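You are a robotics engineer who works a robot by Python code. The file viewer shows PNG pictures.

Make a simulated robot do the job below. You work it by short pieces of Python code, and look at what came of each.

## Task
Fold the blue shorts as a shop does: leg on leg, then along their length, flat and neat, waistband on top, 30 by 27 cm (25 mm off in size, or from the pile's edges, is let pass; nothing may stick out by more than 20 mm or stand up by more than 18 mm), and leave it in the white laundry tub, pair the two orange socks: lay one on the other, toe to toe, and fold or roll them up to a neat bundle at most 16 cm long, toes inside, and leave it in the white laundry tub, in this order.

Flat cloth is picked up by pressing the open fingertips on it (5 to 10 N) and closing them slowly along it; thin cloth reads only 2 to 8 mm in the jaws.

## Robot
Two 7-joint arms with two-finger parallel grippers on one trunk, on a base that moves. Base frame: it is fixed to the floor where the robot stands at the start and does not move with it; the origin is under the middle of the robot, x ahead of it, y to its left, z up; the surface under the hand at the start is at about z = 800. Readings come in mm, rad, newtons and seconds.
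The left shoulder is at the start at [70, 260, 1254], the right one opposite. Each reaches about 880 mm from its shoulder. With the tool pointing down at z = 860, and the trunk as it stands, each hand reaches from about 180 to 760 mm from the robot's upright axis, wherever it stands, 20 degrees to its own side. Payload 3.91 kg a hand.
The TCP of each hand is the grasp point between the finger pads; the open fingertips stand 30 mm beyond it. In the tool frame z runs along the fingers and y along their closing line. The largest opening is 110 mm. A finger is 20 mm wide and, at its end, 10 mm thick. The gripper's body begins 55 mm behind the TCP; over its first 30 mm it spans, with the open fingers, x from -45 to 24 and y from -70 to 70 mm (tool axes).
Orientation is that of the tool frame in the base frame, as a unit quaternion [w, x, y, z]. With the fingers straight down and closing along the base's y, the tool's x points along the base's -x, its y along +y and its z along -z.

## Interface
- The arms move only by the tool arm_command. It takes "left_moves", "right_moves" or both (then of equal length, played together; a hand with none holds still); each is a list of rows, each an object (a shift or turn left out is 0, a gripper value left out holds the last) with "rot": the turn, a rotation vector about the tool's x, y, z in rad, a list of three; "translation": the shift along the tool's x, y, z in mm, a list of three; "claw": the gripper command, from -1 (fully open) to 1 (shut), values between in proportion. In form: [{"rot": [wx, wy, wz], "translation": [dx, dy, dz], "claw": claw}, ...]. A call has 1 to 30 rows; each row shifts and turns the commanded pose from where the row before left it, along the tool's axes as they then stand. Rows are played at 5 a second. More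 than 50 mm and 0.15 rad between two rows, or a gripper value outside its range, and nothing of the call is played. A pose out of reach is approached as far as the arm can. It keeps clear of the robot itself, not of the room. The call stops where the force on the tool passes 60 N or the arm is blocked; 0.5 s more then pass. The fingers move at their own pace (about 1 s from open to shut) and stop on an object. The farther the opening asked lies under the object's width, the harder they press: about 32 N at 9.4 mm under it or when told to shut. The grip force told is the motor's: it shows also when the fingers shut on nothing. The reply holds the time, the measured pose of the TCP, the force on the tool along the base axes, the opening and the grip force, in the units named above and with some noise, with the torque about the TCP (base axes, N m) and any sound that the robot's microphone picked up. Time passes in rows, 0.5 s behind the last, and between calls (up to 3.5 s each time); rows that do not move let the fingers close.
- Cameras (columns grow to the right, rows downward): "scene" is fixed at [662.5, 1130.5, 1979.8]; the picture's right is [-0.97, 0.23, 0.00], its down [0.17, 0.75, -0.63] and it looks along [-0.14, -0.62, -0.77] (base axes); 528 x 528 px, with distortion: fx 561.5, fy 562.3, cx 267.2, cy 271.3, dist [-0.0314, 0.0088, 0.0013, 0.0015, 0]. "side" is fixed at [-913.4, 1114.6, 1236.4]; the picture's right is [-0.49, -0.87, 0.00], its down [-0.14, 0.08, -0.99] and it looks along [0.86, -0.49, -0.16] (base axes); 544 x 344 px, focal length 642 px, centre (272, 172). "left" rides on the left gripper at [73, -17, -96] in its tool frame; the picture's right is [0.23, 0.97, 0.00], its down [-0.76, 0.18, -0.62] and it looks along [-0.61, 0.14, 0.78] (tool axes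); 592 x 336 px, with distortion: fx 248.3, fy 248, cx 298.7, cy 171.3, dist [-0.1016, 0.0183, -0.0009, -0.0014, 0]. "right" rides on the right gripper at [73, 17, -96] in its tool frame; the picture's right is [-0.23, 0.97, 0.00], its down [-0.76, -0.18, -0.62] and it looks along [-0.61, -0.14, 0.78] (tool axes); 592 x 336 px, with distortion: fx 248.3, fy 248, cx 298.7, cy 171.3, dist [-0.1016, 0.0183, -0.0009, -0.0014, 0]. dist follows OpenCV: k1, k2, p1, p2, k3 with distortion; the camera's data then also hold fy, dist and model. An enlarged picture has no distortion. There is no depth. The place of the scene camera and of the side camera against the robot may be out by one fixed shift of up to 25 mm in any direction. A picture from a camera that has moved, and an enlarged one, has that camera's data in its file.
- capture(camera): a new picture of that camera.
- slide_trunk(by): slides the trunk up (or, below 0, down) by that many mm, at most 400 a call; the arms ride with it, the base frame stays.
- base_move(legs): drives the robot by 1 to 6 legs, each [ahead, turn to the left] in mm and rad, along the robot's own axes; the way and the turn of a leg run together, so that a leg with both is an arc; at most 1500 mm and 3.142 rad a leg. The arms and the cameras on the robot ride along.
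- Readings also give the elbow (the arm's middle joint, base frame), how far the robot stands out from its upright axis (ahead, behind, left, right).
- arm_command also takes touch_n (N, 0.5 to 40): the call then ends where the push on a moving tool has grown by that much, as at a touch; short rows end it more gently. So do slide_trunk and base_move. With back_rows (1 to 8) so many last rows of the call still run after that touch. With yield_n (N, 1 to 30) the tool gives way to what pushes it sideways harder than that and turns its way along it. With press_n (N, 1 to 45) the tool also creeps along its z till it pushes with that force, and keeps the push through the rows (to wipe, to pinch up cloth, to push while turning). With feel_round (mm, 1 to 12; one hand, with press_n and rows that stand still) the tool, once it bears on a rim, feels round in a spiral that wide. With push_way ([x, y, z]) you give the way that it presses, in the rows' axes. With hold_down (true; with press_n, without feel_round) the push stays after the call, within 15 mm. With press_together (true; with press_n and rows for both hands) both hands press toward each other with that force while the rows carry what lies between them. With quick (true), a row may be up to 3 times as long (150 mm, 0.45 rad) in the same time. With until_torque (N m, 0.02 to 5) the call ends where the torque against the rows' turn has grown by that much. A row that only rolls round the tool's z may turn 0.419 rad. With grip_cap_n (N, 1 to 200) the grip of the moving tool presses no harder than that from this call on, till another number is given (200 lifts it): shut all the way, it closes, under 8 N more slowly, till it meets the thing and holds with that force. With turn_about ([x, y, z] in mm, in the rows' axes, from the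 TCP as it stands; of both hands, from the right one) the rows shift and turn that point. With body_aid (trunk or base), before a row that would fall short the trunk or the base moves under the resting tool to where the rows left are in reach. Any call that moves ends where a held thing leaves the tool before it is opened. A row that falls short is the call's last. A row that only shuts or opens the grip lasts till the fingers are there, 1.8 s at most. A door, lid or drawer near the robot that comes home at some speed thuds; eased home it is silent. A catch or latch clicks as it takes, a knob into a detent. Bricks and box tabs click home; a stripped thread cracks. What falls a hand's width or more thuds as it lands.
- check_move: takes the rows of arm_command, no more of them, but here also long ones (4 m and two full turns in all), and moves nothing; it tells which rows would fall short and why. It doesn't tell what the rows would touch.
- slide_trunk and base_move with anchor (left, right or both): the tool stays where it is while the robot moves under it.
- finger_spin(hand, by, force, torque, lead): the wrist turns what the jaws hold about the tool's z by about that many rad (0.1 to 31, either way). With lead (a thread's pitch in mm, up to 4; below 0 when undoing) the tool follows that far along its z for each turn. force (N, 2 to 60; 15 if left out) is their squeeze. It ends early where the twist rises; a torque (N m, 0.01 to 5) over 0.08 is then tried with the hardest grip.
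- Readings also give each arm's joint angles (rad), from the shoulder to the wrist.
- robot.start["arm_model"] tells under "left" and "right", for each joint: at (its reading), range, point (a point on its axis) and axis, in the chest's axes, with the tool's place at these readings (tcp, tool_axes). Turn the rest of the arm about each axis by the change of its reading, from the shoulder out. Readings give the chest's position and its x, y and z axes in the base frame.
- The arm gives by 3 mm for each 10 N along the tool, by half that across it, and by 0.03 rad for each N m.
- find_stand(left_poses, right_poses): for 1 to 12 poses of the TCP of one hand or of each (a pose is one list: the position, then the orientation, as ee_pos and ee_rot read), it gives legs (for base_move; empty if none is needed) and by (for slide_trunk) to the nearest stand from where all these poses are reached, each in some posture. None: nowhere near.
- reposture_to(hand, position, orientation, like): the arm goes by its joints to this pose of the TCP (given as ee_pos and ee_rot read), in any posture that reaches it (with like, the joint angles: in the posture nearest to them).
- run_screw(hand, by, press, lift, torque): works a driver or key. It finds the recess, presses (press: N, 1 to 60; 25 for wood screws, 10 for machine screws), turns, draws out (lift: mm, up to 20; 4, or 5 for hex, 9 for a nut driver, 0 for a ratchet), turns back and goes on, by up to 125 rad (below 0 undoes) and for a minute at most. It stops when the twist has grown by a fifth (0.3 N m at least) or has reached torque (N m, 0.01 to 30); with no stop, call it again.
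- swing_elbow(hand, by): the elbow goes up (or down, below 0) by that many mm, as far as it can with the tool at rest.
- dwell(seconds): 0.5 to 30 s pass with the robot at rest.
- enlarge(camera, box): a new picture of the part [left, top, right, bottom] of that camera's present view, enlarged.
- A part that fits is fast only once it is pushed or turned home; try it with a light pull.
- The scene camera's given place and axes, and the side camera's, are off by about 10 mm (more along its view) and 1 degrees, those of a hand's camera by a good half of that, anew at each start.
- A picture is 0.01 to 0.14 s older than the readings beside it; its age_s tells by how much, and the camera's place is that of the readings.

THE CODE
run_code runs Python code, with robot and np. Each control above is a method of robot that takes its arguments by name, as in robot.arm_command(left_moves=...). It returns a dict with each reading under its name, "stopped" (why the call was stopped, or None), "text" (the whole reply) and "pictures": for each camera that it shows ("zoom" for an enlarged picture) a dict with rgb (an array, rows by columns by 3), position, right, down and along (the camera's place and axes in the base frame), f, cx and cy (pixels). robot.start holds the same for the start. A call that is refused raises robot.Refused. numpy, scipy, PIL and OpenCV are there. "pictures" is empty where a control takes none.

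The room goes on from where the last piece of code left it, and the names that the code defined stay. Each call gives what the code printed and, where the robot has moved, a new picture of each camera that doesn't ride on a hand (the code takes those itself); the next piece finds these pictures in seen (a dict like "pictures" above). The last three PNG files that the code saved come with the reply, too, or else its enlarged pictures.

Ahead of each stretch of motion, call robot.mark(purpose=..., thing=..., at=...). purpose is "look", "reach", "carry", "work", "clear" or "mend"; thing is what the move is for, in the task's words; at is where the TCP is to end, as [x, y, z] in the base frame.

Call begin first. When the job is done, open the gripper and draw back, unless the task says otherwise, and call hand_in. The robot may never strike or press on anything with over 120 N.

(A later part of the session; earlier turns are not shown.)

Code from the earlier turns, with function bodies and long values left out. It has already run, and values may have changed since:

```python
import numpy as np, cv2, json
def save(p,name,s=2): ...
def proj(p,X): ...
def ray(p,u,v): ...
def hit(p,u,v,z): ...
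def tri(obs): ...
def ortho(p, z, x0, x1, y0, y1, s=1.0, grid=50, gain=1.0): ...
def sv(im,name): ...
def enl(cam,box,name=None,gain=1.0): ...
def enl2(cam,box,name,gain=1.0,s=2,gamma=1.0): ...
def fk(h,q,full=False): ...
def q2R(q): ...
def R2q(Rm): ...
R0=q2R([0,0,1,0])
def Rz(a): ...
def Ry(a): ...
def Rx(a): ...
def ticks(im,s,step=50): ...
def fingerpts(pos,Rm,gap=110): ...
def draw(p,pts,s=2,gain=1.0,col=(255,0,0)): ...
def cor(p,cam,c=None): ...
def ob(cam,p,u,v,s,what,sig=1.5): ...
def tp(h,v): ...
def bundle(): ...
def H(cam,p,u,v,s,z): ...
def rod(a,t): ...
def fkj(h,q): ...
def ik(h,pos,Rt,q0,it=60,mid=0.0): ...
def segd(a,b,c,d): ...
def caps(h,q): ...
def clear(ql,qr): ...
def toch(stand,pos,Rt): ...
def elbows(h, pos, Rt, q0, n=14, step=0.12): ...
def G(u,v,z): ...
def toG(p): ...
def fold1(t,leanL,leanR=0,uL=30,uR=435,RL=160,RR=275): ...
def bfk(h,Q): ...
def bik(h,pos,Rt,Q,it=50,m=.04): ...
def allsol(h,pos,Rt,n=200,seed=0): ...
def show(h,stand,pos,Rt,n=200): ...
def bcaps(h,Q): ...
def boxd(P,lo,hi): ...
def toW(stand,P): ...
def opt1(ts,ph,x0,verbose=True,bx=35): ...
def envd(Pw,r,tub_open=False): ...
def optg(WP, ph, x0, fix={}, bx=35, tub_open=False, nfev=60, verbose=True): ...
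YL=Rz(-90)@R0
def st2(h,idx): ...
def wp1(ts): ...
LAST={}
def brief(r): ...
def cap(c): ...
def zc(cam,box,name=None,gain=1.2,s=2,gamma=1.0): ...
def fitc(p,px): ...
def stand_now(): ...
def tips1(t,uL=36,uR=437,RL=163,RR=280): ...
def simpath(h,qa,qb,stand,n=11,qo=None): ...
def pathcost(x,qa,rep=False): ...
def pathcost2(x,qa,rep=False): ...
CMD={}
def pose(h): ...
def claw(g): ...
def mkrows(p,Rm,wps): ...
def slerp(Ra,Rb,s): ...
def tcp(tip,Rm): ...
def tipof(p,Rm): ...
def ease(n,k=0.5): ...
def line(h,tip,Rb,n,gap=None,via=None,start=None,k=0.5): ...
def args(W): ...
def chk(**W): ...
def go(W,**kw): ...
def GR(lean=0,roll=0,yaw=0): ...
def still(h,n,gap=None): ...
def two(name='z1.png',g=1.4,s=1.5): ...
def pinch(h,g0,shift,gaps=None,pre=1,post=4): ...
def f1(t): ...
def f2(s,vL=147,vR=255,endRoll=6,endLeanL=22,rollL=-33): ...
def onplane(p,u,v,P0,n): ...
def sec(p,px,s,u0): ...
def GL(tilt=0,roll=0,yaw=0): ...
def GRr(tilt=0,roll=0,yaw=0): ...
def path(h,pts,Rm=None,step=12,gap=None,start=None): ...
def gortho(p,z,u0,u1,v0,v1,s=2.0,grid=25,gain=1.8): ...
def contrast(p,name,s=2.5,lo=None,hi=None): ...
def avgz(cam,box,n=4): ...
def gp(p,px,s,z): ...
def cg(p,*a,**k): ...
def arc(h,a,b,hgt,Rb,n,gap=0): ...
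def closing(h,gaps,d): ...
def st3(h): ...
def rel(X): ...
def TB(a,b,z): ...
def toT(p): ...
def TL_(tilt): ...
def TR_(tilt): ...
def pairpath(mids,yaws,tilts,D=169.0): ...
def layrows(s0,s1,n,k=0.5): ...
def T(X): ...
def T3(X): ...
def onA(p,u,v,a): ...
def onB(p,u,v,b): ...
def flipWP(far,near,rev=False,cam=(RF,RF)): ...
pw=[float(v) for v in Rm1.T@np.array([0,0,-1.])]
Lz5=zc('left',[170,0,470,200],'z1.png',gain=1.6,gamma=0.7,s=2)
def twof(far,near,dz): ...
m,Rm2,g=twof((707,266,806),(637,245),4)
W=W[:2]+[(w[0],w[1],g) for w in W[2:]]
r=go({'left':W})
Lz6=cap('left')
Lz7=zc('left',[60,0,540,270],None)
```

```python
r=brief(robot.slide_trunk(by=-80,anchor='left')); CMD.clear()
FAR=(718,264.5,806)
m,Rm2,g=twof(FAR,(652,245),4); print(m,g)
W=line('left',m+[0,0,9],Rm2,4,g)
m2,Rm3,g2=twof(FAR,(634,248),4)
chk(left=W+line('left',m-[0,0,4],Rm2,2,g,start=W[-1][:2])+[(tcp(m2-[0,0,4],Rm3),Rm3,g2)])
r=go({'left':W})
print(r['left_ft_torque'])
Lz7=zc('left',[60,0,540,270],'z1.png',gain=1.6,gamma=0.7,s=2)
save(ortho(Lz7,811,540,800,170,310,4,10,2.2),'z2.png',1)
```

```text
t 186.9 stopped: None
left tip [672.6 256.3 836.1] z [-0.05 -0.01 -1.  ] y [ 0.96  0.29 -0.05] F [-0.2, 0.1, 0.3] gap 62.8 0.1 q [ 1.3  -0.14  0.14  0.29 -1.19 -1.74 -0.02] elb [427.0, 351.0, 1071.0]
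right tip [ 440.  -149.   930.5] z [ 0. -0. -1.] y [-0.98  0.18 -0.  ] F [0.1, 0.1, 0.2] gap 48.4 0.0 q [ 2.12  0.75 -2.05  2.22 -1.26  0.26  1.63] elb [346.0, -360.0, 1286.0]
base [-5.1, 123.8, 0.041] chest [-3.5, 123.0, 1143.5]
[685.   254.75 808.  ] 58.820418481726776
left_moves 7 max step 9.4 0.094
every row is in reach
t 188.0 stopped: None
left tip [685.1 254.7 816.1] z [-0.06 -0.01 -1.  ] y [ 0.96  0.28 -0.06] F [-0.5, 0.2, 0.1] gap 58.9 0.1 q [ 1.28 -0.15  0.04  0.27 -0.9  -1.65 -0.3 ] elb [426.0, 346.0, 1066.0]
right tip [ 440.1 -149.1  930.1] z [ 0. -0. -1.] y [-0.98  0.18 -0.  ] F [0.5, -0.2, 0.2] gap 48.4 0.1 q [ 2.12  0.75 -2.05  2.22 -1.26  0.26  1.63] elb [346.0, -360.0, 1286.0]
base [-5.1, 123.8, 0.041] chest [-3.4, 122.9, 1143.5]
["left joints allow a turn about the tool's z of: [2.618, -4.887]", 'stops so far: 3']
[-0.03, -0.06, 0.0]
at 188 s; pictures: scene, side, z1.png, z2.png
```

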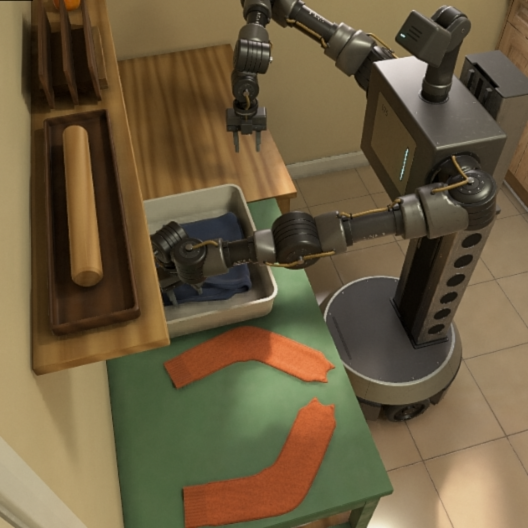

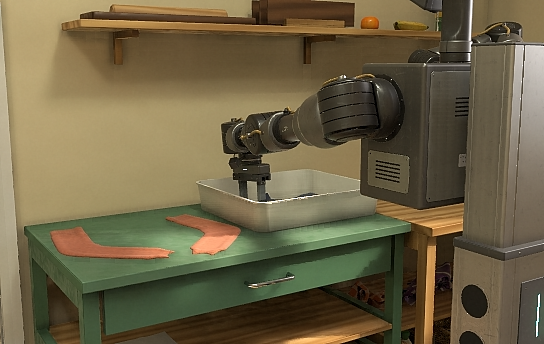

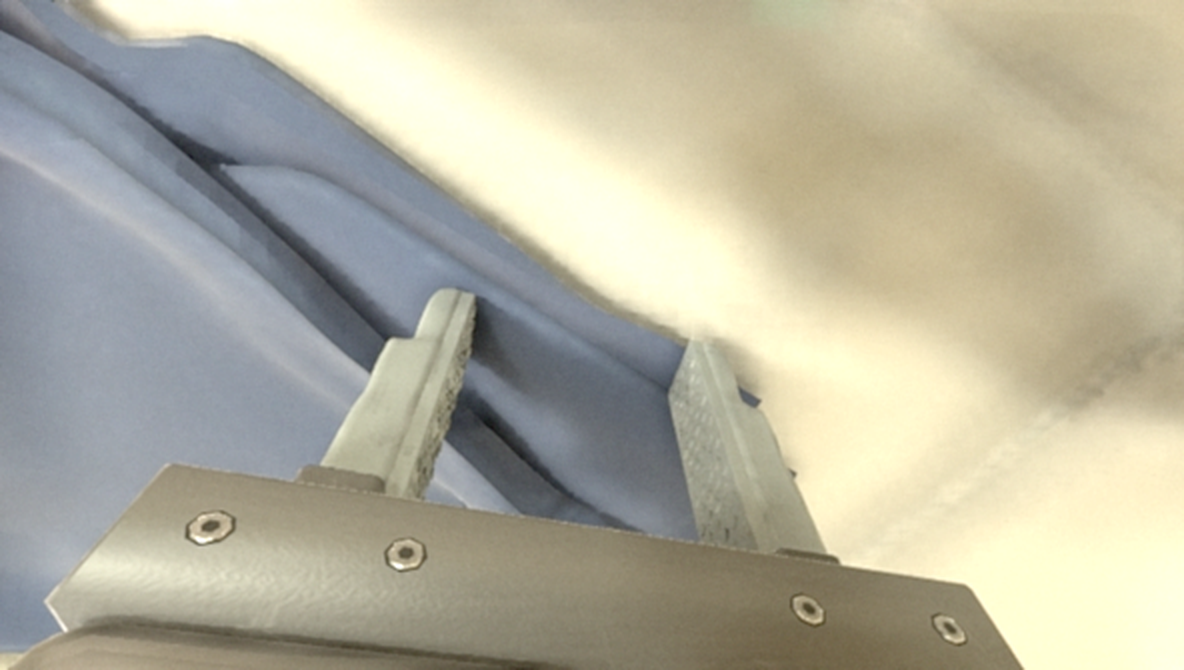

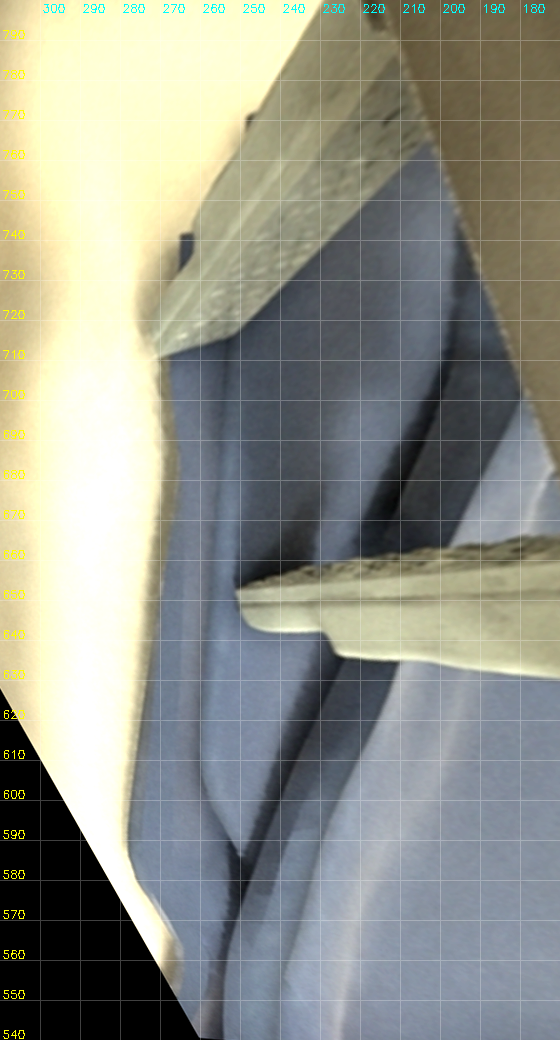

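```python
FAR=(718,267,812)
def spread(near_pts,z=812):
    out=[]
    for nr in near_pts:
        m,Rm,g=twof((FAR[0],FAR[1],z),nr,4); out.append((tcp(m,Rm),Rm,g))
    return out
W0_=spread([(652,247)])
r=go({'left':W0_*2})
r=go({'left':W0_*5},press_n=7)
print(r['left_ft_torque'])
Lz7=zc('left',[60,0,540,270],'z1.png',gain=1.6,gamma=0.7,s=2)
save(ortho(Lz7,808,540,800,170,310,4,10,2.2),'z2.png',1)
```

```text
t 189.2 stopped: None
left tip [685.2 257.4 813.1] z [-0.06 -0.01 -1.  ] y [ 0.95  0.29 -0.06] F [0.1, -0.4, 0.5] gap 58.9 0.0 q [ 1.27 -0.14  0.04  0.28 -0.9  -1.64 -0.29] elb [425.0, 348.0, 1064.0]
right tip [ 440.  -149.1  930.1] z [ 0. -0. -1.] y [-0.98  0.18 -0.  ] F [-0.1, -0.1, 0.1] gap 48.4 0.0 q [ 2.12  0.75 -2.05  2.22 -1.26  0.26  1.63] elb [346.0, -360.0, 1286.0]
base [-5.1, 123.8, 0.041] chest [-3.4, 123.0, 1143.5]
["left joints allow a turn about the tool's z of: [2.618, -4.887]", 'stops so far: 3']
t 190.4 stopped: None
left tip [685.4 257.3 808.5] z [-0.05 -0.01 -1.  ] y [ 0.95  0.29 -0.06] F [-0.8, 0.3, 7.8] gap 58.9 0.1 q [ 1.26 -0.14  0.02  0.29 -0.89 -1.63 -0.3 ] elb [424.0, 348.0, 1060.0]
right tip [ 439.3 -149.3  930.3] z [ 0.01 -0.   -1.  ] y [-0.98  0.18 -0.01] F [0.0, -0.1, 0.2] gap 48.4 0.0 q [ 2.12  0.75 -2.05  2.22 -1.26  0.26  1.63] elb [346.0, -360.0, 1286.0]
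base [-5.1, 123.8, 0.041] chest [-4.4, 122.8, 1143.6]
["left joints allow a turn about the tool's z of: [2.618, -4.887]", 'stops so far: 3']
[0.01, -0.16, 0.03]
at 191 s; pictures: scene, side, z1.png, z2.png
```

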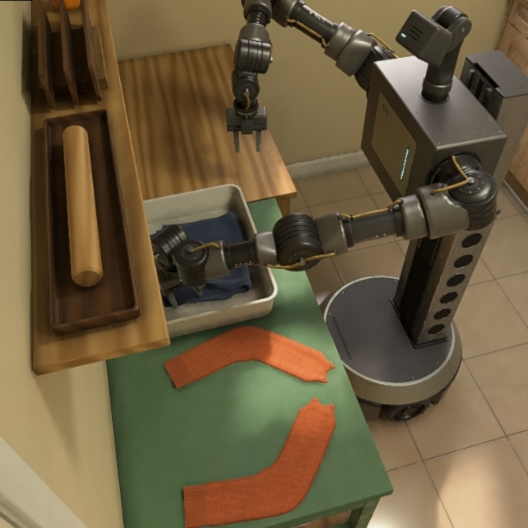

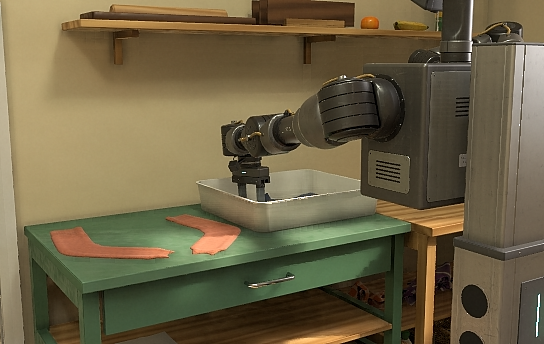

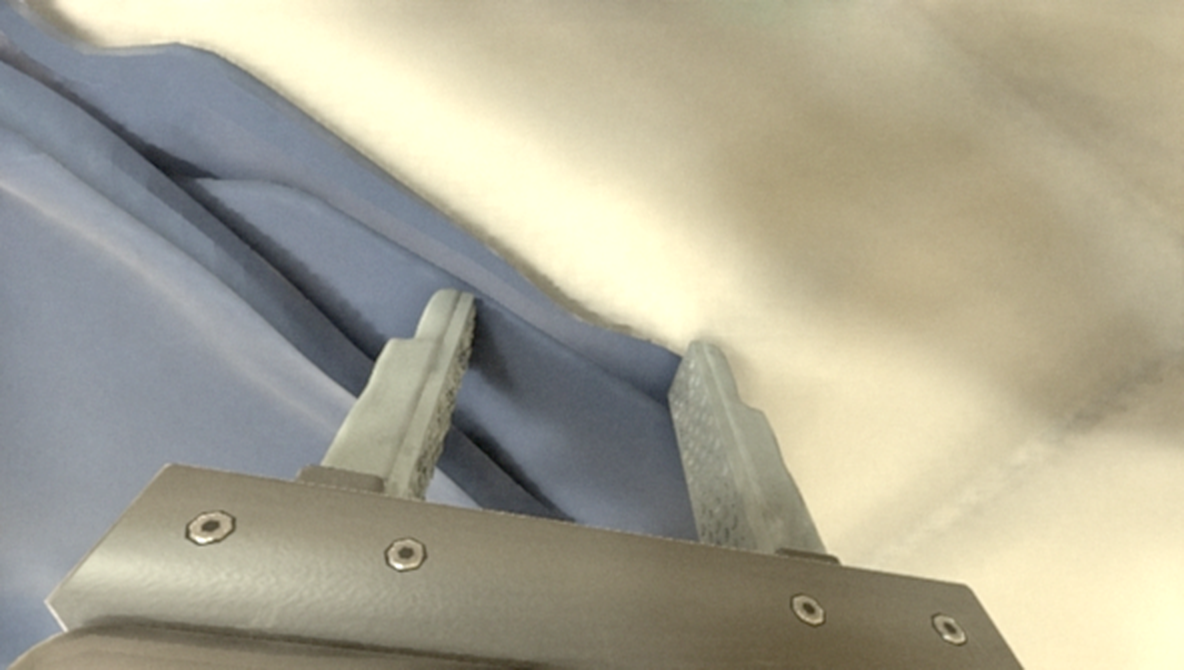

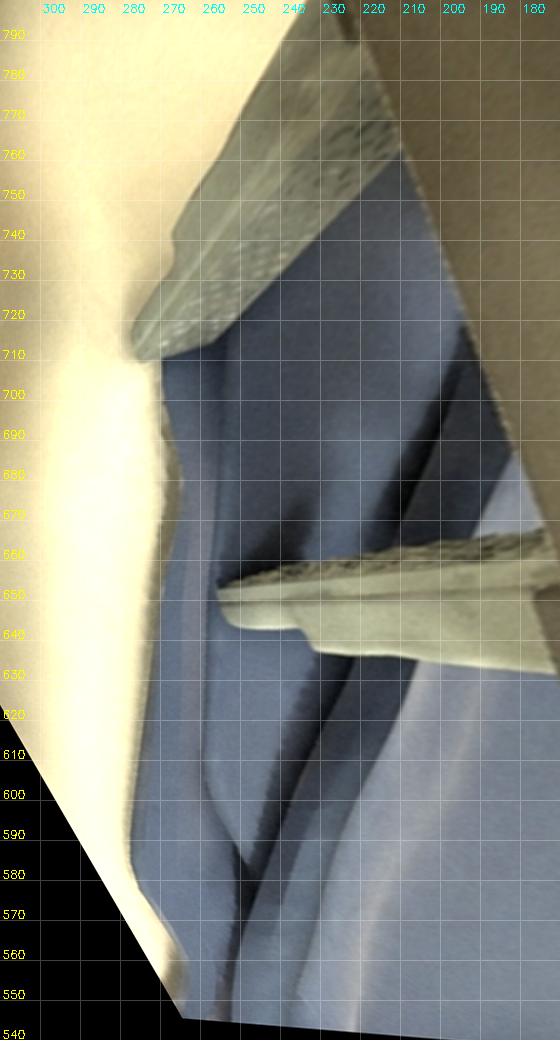

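```python
CMD.clear()
zf=tipof(*pose('left'))[2]-2
W=spread([(652,247),(648,247.8),(644,248.6),(640,249.4),(640,249.4)],zf)
r=go({'left':W},press_n=7)
print(r['left_ft_torque'])
Lz7=zc('left',[60,0,540,270],'z1.png',gain=1.6,gamma=0.7,s=2)
save(ortho(Lz7,808,540,800,170,310,4,10,2.2),'z2.png',1)
Sz9=zc('scene',[150,230,260,320],'z3.png',gain=1.6,gamma=0.7,s=2)
```

```text
t 196.0 stopped: None
left tip [680.6 258.2 808.3] z [-0.04 -0.01 -1.  ] y [ 0.97  0.22 -0.05] F [1.4, -0.1, 7.1] gap 69.8 0.0 q [ 1.25 -0.13  0.03  0.31 -1.01 -1.64 -0.26] elb [424.0, 350.0, 1056.0]
right tip [ 439.2 -149.4  930.5] z [ 0.01 -0.   -1.  ] y [-0.98  0.18 -0.01] F [0.1, -0.5, 0.0] gap 48.4 0.2 q [ 2.12  0.75 -2.05  2.22 -1.26  0.26  1.63] elb [346.0, -361.0, 1286.0]
base [-5.0, 123.8, 0.041] chest [-4.1, 122.9, 1143.6]
["left joints allow a turn about the tool's z of: [2.793, -5.061]", 'stops so far: 3']
[0.03, -0.3, 0.05]
at 196 s; pictures: scene, side, z1.png, z2.png, z3.png
```

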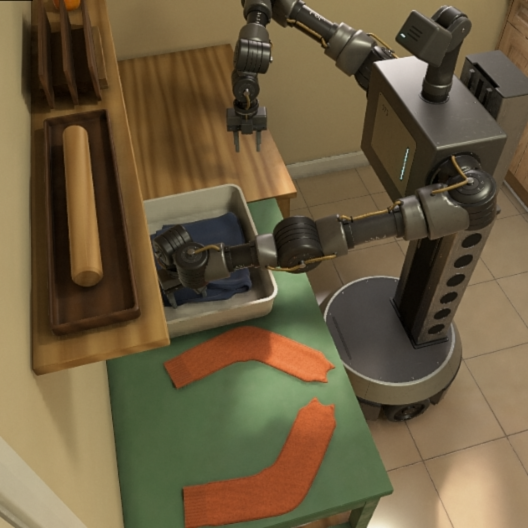

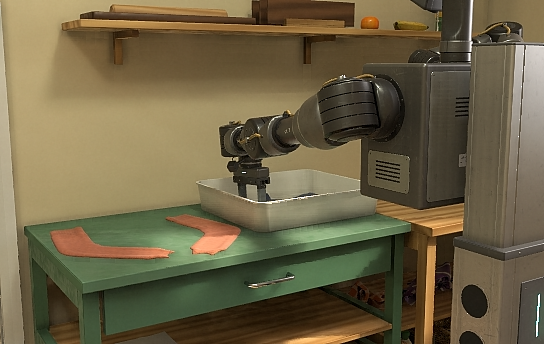

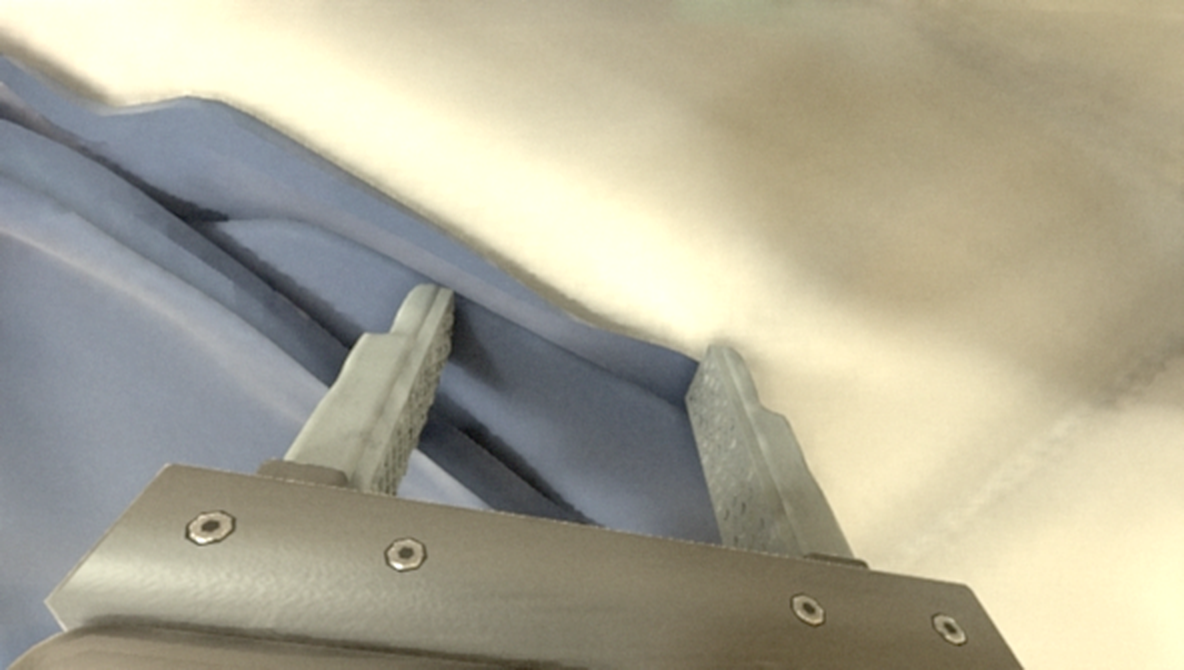

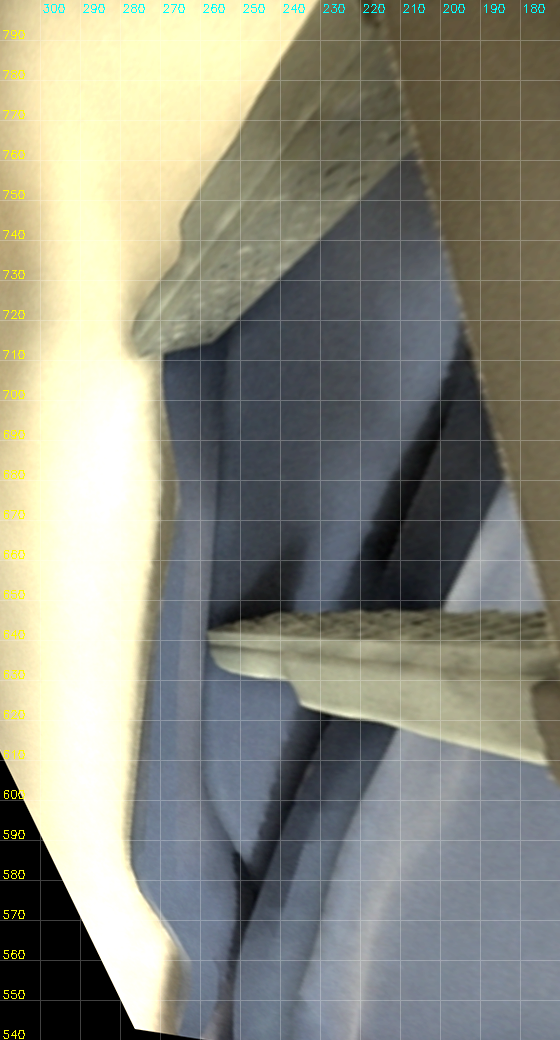

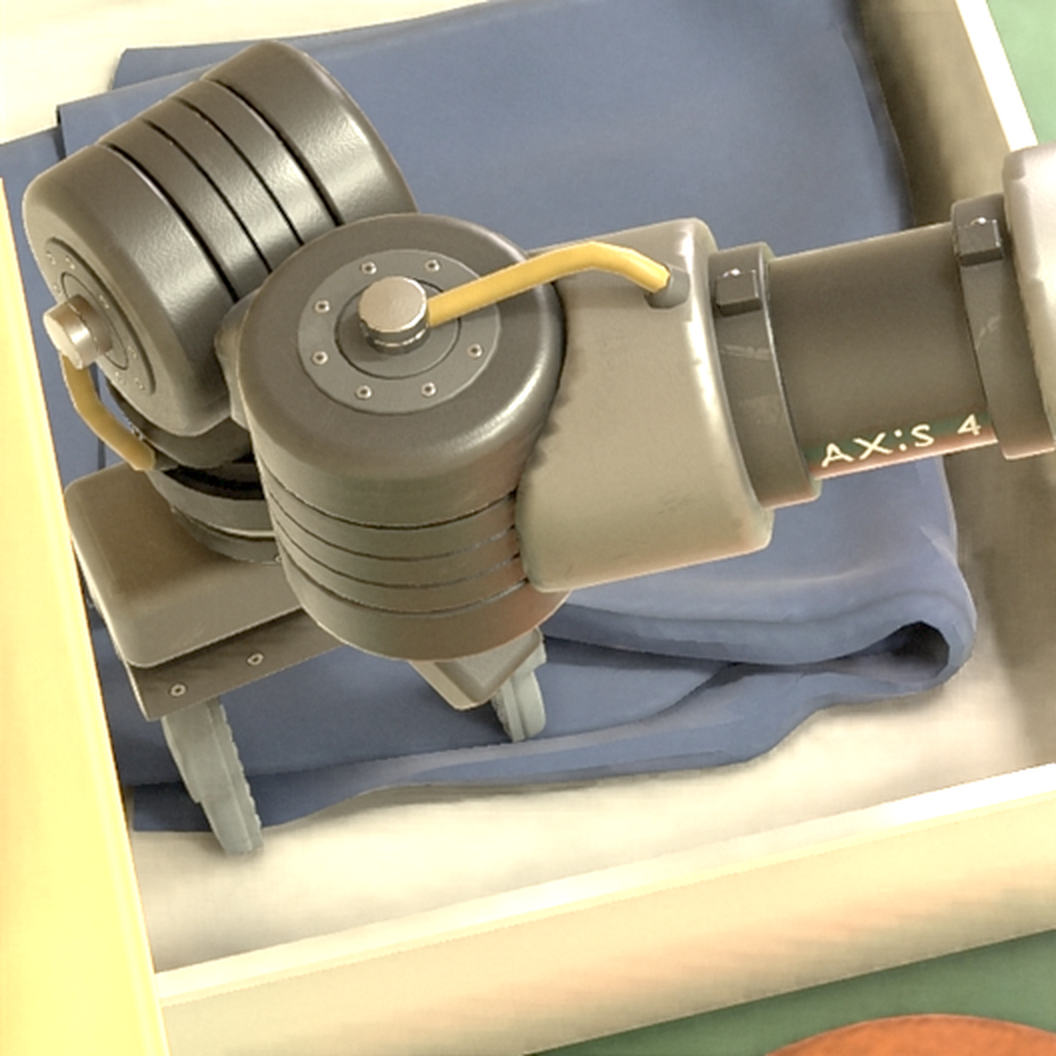

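```python
CMD.clear()
def spread(near_pts,z,dz):
    out=[]
    for nr in near_pts:
        m,Rm,g=twof((FAR[0],FAR[1],z),nr,dz); out.append((tcp(m,Rm),Rm,g))
    return out
p_,R_=pose('left'); print(R_[:,1])
zf=tipof(p_,R_)[2]-2
W=spread([(640,249.4)],zf,3.0)+spread([(640,249.4)]*3,zf,1.8)
W=[(w[0],w[1],None) for w in W]
r=go({'left':W},press_n=9)
print(r['left_ft_torque'],pose('left')[1][:,1])
```

```text
[ 0.97432359  0.22042232 -0.04590811]
t 197.1 stopped: None
left tip [677.9 257.5 807.6] z [-0.03 -0.   -1.  ] y [ 0.97  0.22 -0.03] F [2.4, -0.4, 8.4] gap 69.8 0.2 q [ 1.24 -0.14  0.04  0.34 -1.09 -1.65 -0.18] elb [422.0, 350.0, 1050.0]
right tip [ 439.2 -149.6  930.3] z [ 0.01 -0.   -1.  ] y [-0.98  0.18 -0.01] F [0.0, -0.2, -0.2] gap 48.4 0.0 q [ 2.12  0.75 -2.05  2.22 -1.26  0.26  1.63] elb [346.0, -361.0, 1286.0]
base [-5.0, 123.8, 0.041] chest [-4.1, 122.7, 1143.6]
["left joints allow a turn about the tool's z of: [2.793, -5.061]", 'stops so far: 3']
[-0.03, -0.11, 0.02] [ 0.97435374  0.22341309 -0.02685846]
at 197 s; pictures: scene, side
```

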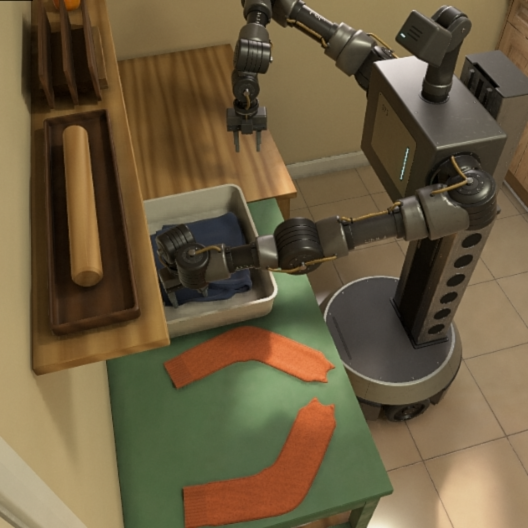

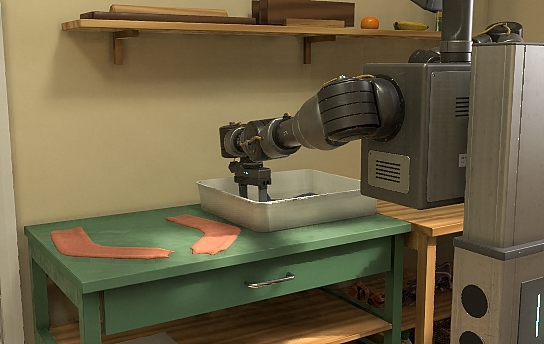

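```python
CMD.clear()
def fingers(h='left'):
    p_,R_=pose(h); t=tipof(p_,R_); d=R_[:,1]*(LAST[h+'_finger_gap']+10)/2
    return t+d,t-d
def spread_rel(dnear,n,ddz=0.0):
    p_,R_=pose('left'); fa,ne=fingers(); dz=ne[2]-fa[2]
    m0,R0_,g0=twof(fa,ne,dz); out=[]
    for k in range(1,n+1):
        m,Rm,g=twof(fa,ne[:2]+np.array(dnear)*k/n,dz+ddz*k/n); Rk=Rm@R0_.T@R_
        out.append((tcp(tipof(p_,R_)+m-m0,Rk),Rk,g))
    return out
print(fingers())
W=spread_rel((-11,2.0),3)
r=go({'left':W},press_n=9)
print(r['left_ft_torque'],fingers())
Lz7=zc('left',[60,0,540,270],'z1.png',gain=1.6,gamma=0.7,s=2)
save(ortho(Lz7,808,540,800,170,310,4,10,2.2),'z2.png',1)
Sz9=zc('scene',[150,230,260,320],'z3.png',gain=1.6,gamma=0.7,s=2)
```

```text
(array([716.78050216, 266.38138011, 806.53920931]), array([639.02707349, 248.5530158 , 808.6825143 ]))
t 200.8 stopped: None
left tip [672.3 258.5 807.5] z [-0.02 -0.01 -1.  ] y [ 0.98  0.17 -0.02] F [2.3, -0.5, 8.4] gap 80.0 0.1 q [ 1.23 -0.13  0.06  0.35 -1.19 -1.67 -0.14] elb [422.0, 352.0, 1047.0]
right tip [ 439.1 -149.6  930.3] z [ 0. -0. -1.] y [-0.98  0.18 -0.  ] F [0.1, -0.4, 0.1] gap 48.4 0.1 q [ 2.12  0.75 -2.05  2.22 -1.26  0.26  1.63] elb [346.0, -361.0, 1286.0]
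base [-5.0, 123.8, 0.041] chest [-4.1, 122.7, 1143.5]
["left joints allow a turn about the tool's z of: [2.793, -5.236]", 'stops so far: 3']
[-0.03, -0.13, 0.08] (array([716.64657652, 266.26523525, 806.47189059]), array([628.03075451, 250.67868027, 808.54442385]))
at 201 s; pictures: scene, side, z1.png, z2.png, z3.png
```

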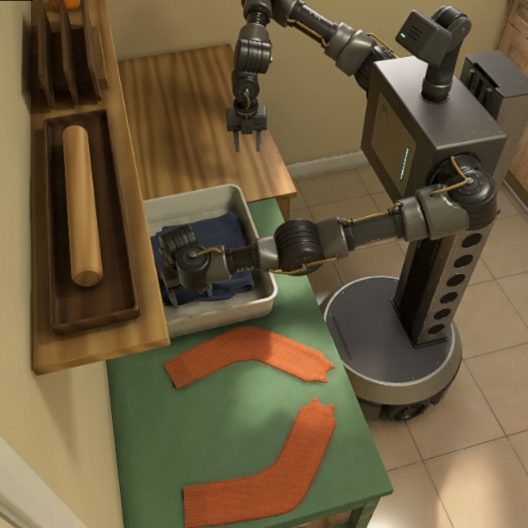

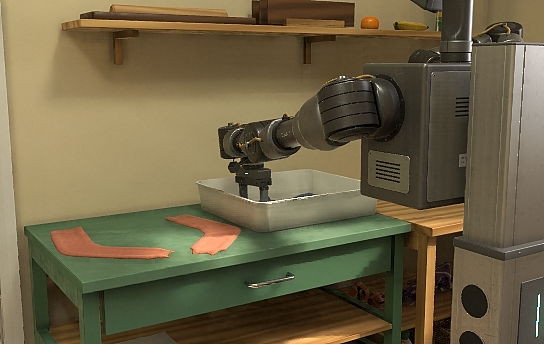

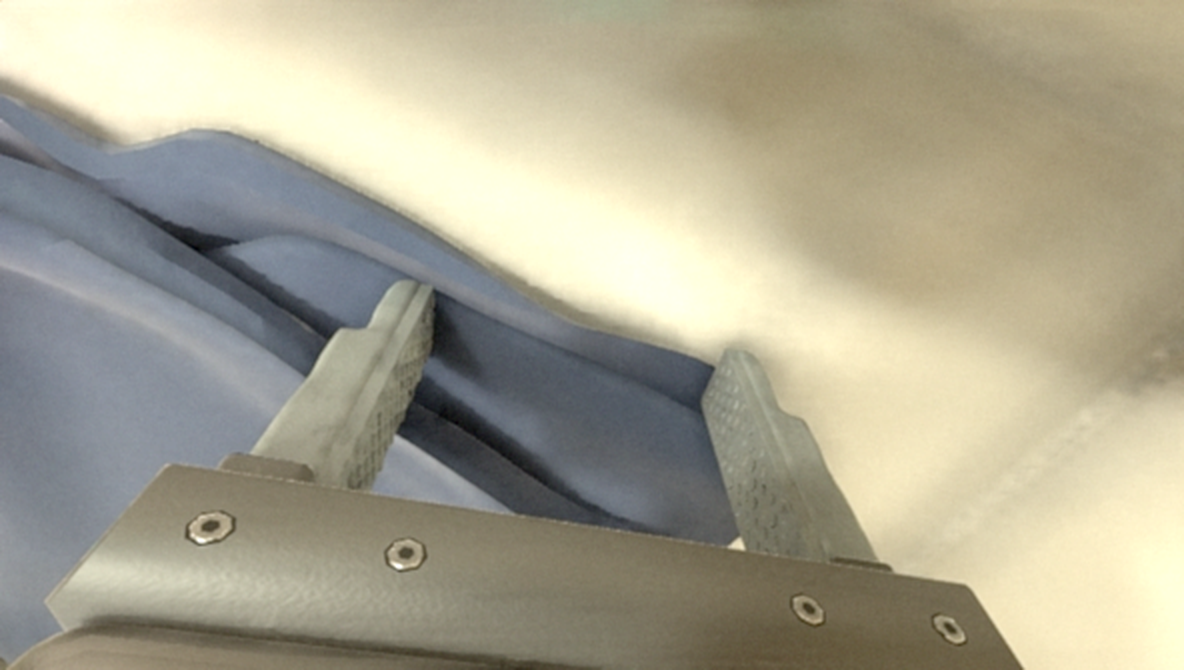

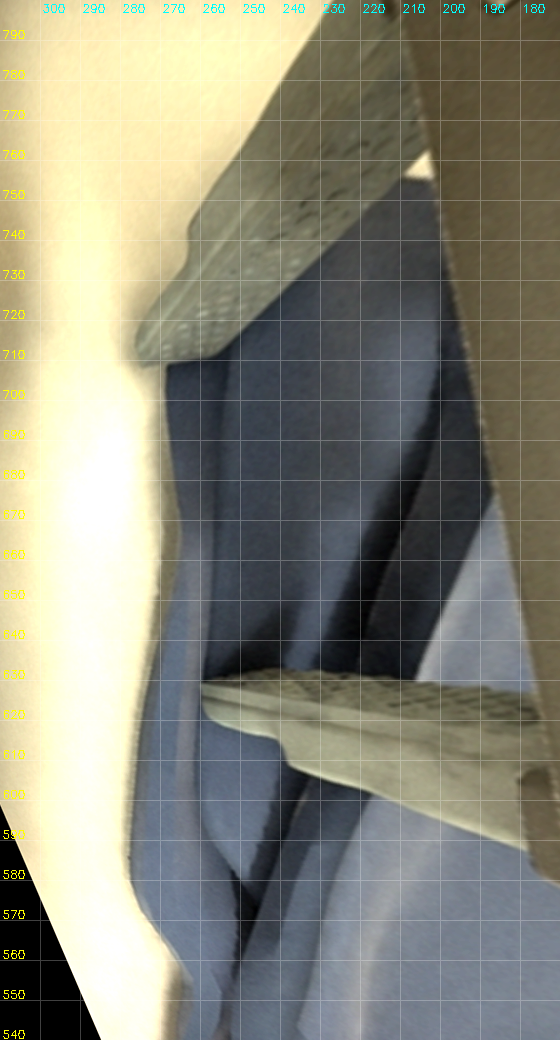

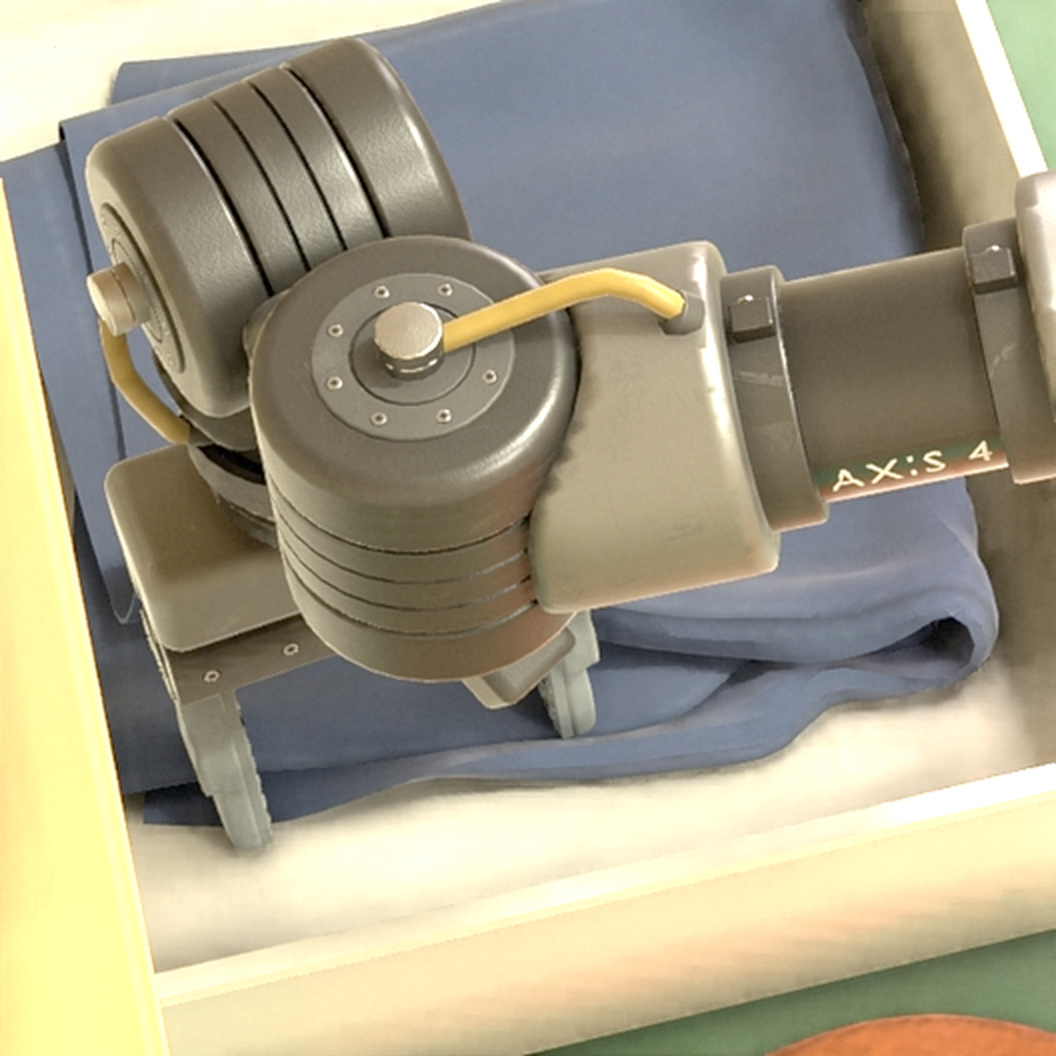

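```python
CMD.clear()
W=spread_rel((-9,1.8),2)
r=go({'left':W},press_n=9)
print(r['left_ft_torque'],fingers())
Lz7=zc('left',[60,0,540,270],'z1.png',gain=1.6,gamma=0.7,s=2)
save(ortho(Lz7,808,540,800,170,310,4,10,2.2),'z2.png',1)
Sz9=zc('scene',[150,230,260,320],'z3.png',gain=1.6,gamma=0.7,s=2)
```

```text
t 201.8 stopped: None
left tip [668.7 259.2 807.5] z [-0.02 -0.01 -1.  ] y [ 0.99  0.14 -0.02] F [2.3, -0.2, 8.9] gap 88.1 0.1 q [ 1.23 -0.13  0.07  0.36 -1.24 -1.68 -0.13] elb [422.0, 353.0, 1046.0]
right tip [ 439.  -149.6  930.5] z [ 0.01 -0.   -1.  ] y [-0.98  0.18 -0.01] F [-0.1, -0.1, 0.0] gap 48.4 0.0 q [ 2.12  0.75 -2.05  2.22 -1.26  0.26  1.63] elb [346.0, -361.0, 1286.0]
base [-5.1, 123.8, 0.041] chest [-4.4, 122.6, 1143.6]
["left joints allow a turn about the tool's z of: [2.967, -5.411]", 'stops so far: 3']
[-0.08, -0.18, 0.09] (array([717.28119179, 266.10116555, 806.38106118]), array([620.18812503, 252.26408056, 808.63527211]))
at 202 s; pictures: scene, side, z1.png, z2.png, z3.png
```

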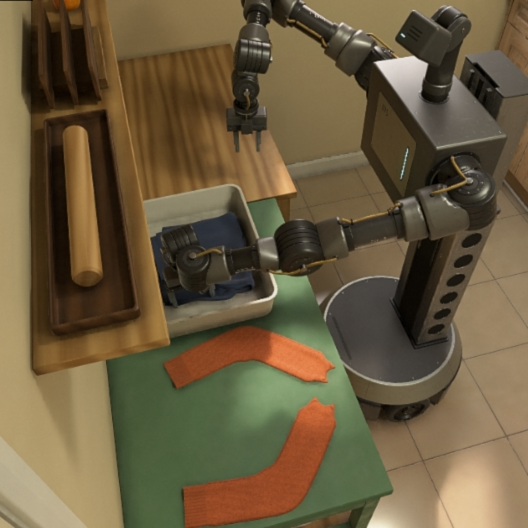

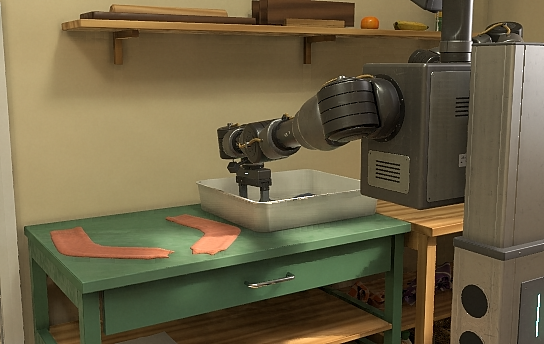

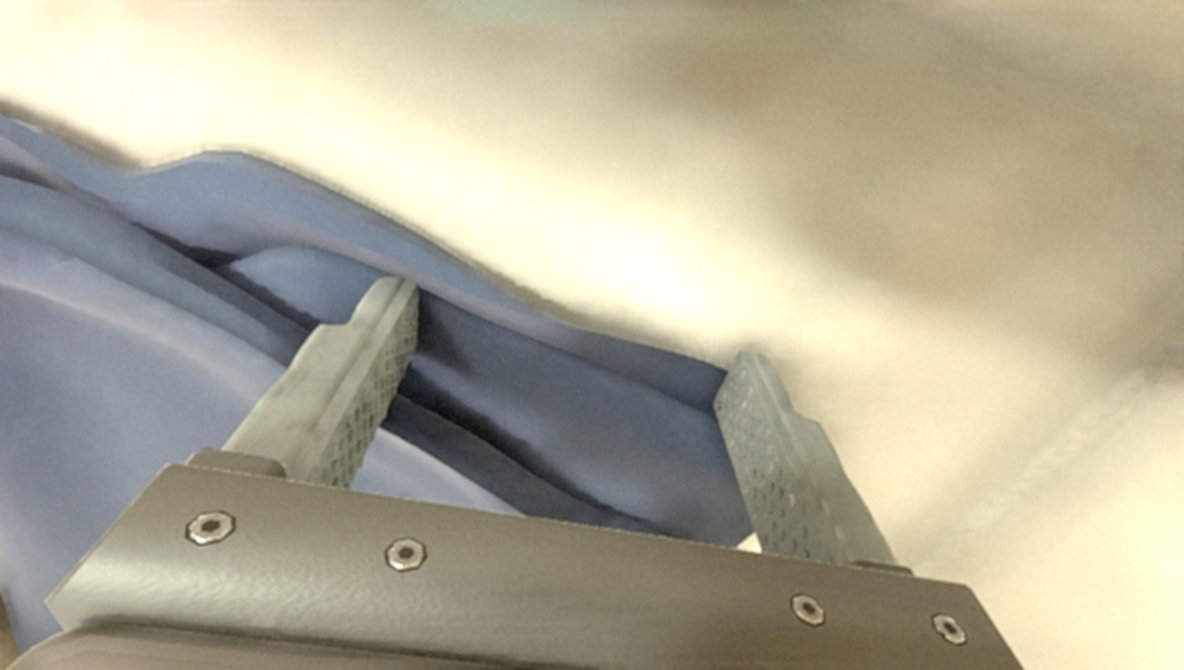

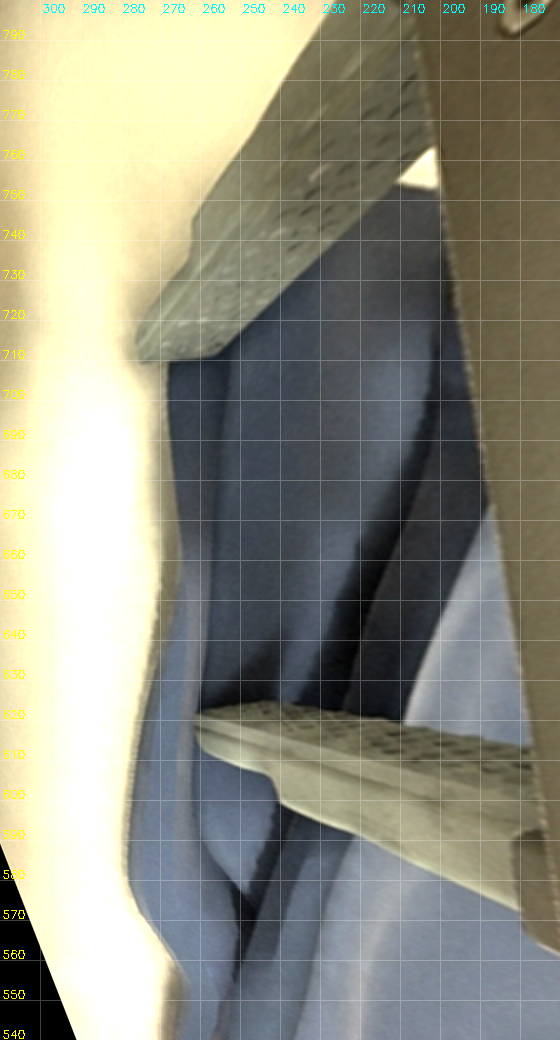

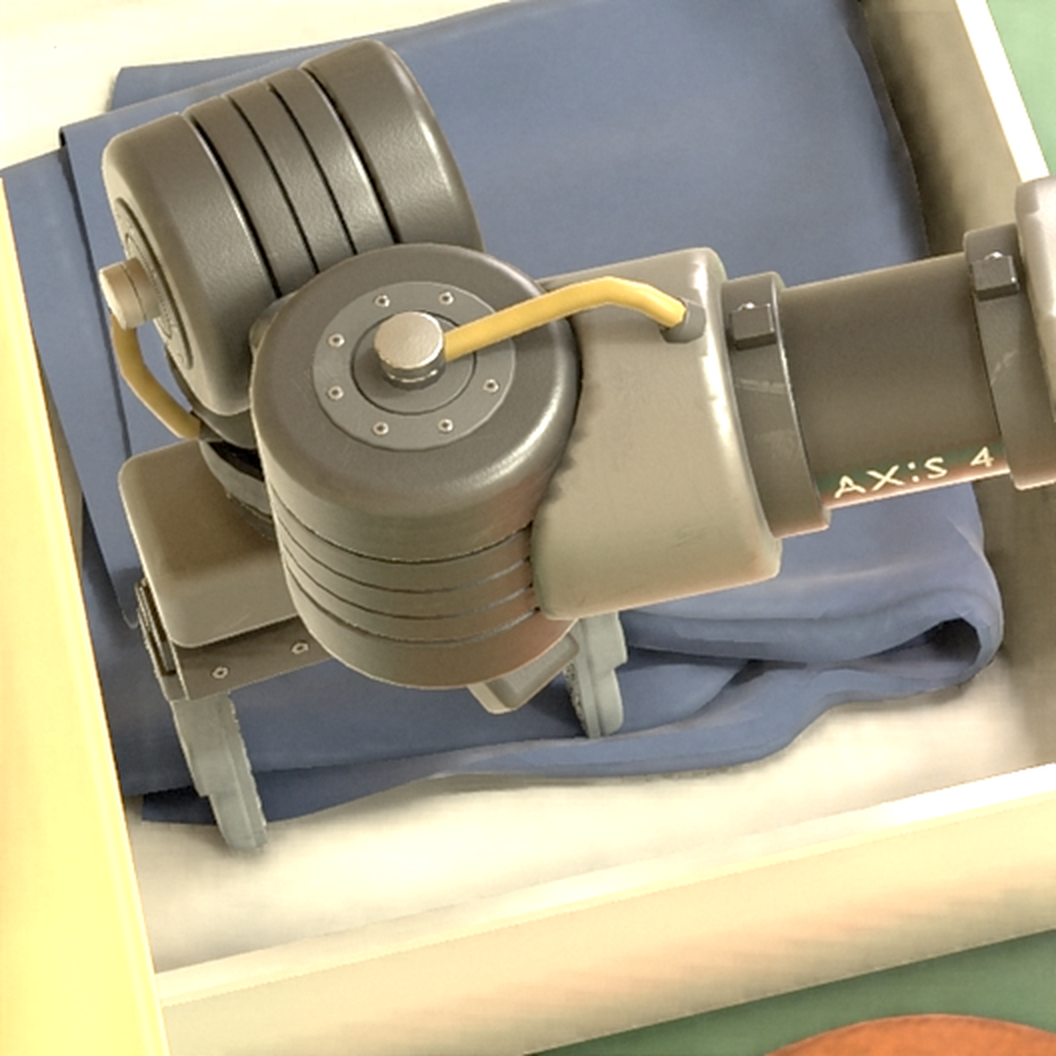

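```python
CMD.clear()
Rm4=Ry(-8)@Rz(-8)@R0
t0=tipof(*pose('left'))
W=path('left',[t0+[0,0,14]],None,7,None)
W+=line('left',(706,190,886),Rm4,14,50,start=W[-1][:2],via=(675,255,900),k=0.3)
W=W[:5]+W[5:]
W=[(w[0],w[1],None if i<3 else 50) for i,w in enumerate(W)]
chk(left=W)
robot.mark(purpose="mend",thing="blue shorts: turn the standing waist edge down",at=[float(v) for v in tcp((718,186,828),Rm4)])
r=go({'left':W})
La=zc('left',[100,0,500,230],'z1.png',gain=1.6,gamma=0.7,s=2)
save(ortho(La,811,600,800,110,310,4,10,2.2),'z2.png',1)
Sz10=zc('scene',[150,215,270,320],'z3.png',gain=1.6,gamma=0.7,s=2)
```

```text
left_moves 16 max step 9.1 0.106
every row is in reach
t 205.4 stopped: None
left tip [704. 191. 881.] z [ 0.13  0.   -0.99] y [0.14 0.99 0.02] F [-0.5, 0.0, 0.1] gap 49.5 0.0 q [ 1.3  -0.24 -0.    0.44 -1.06 -1.68  1.1 ] elb [422.0, 308.0, 1076.0]
right tip [ 439.7 -149.4  930.1] z [ 0. -0. -1.] y [-0.98  0.18 -0.  ] F [0.1, -0.1, 0.6] gap 48.4 0.0 q [ 2.12  0.75 -2.05  2.22 -1.26  0.26  1.63] elb [346.0, -361.0, 1286.0]
base [-5.1, 123.8, 0.041] chest [-3.4, 122.9, 1143.3]
left OFF by 5.4
["left joints allow a turn about the tool's z of: [4.189, -3.665]", 'stops so far: 3']
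at 205 s; pictures: scene, side, z1.png, z2.png, z3.png
```

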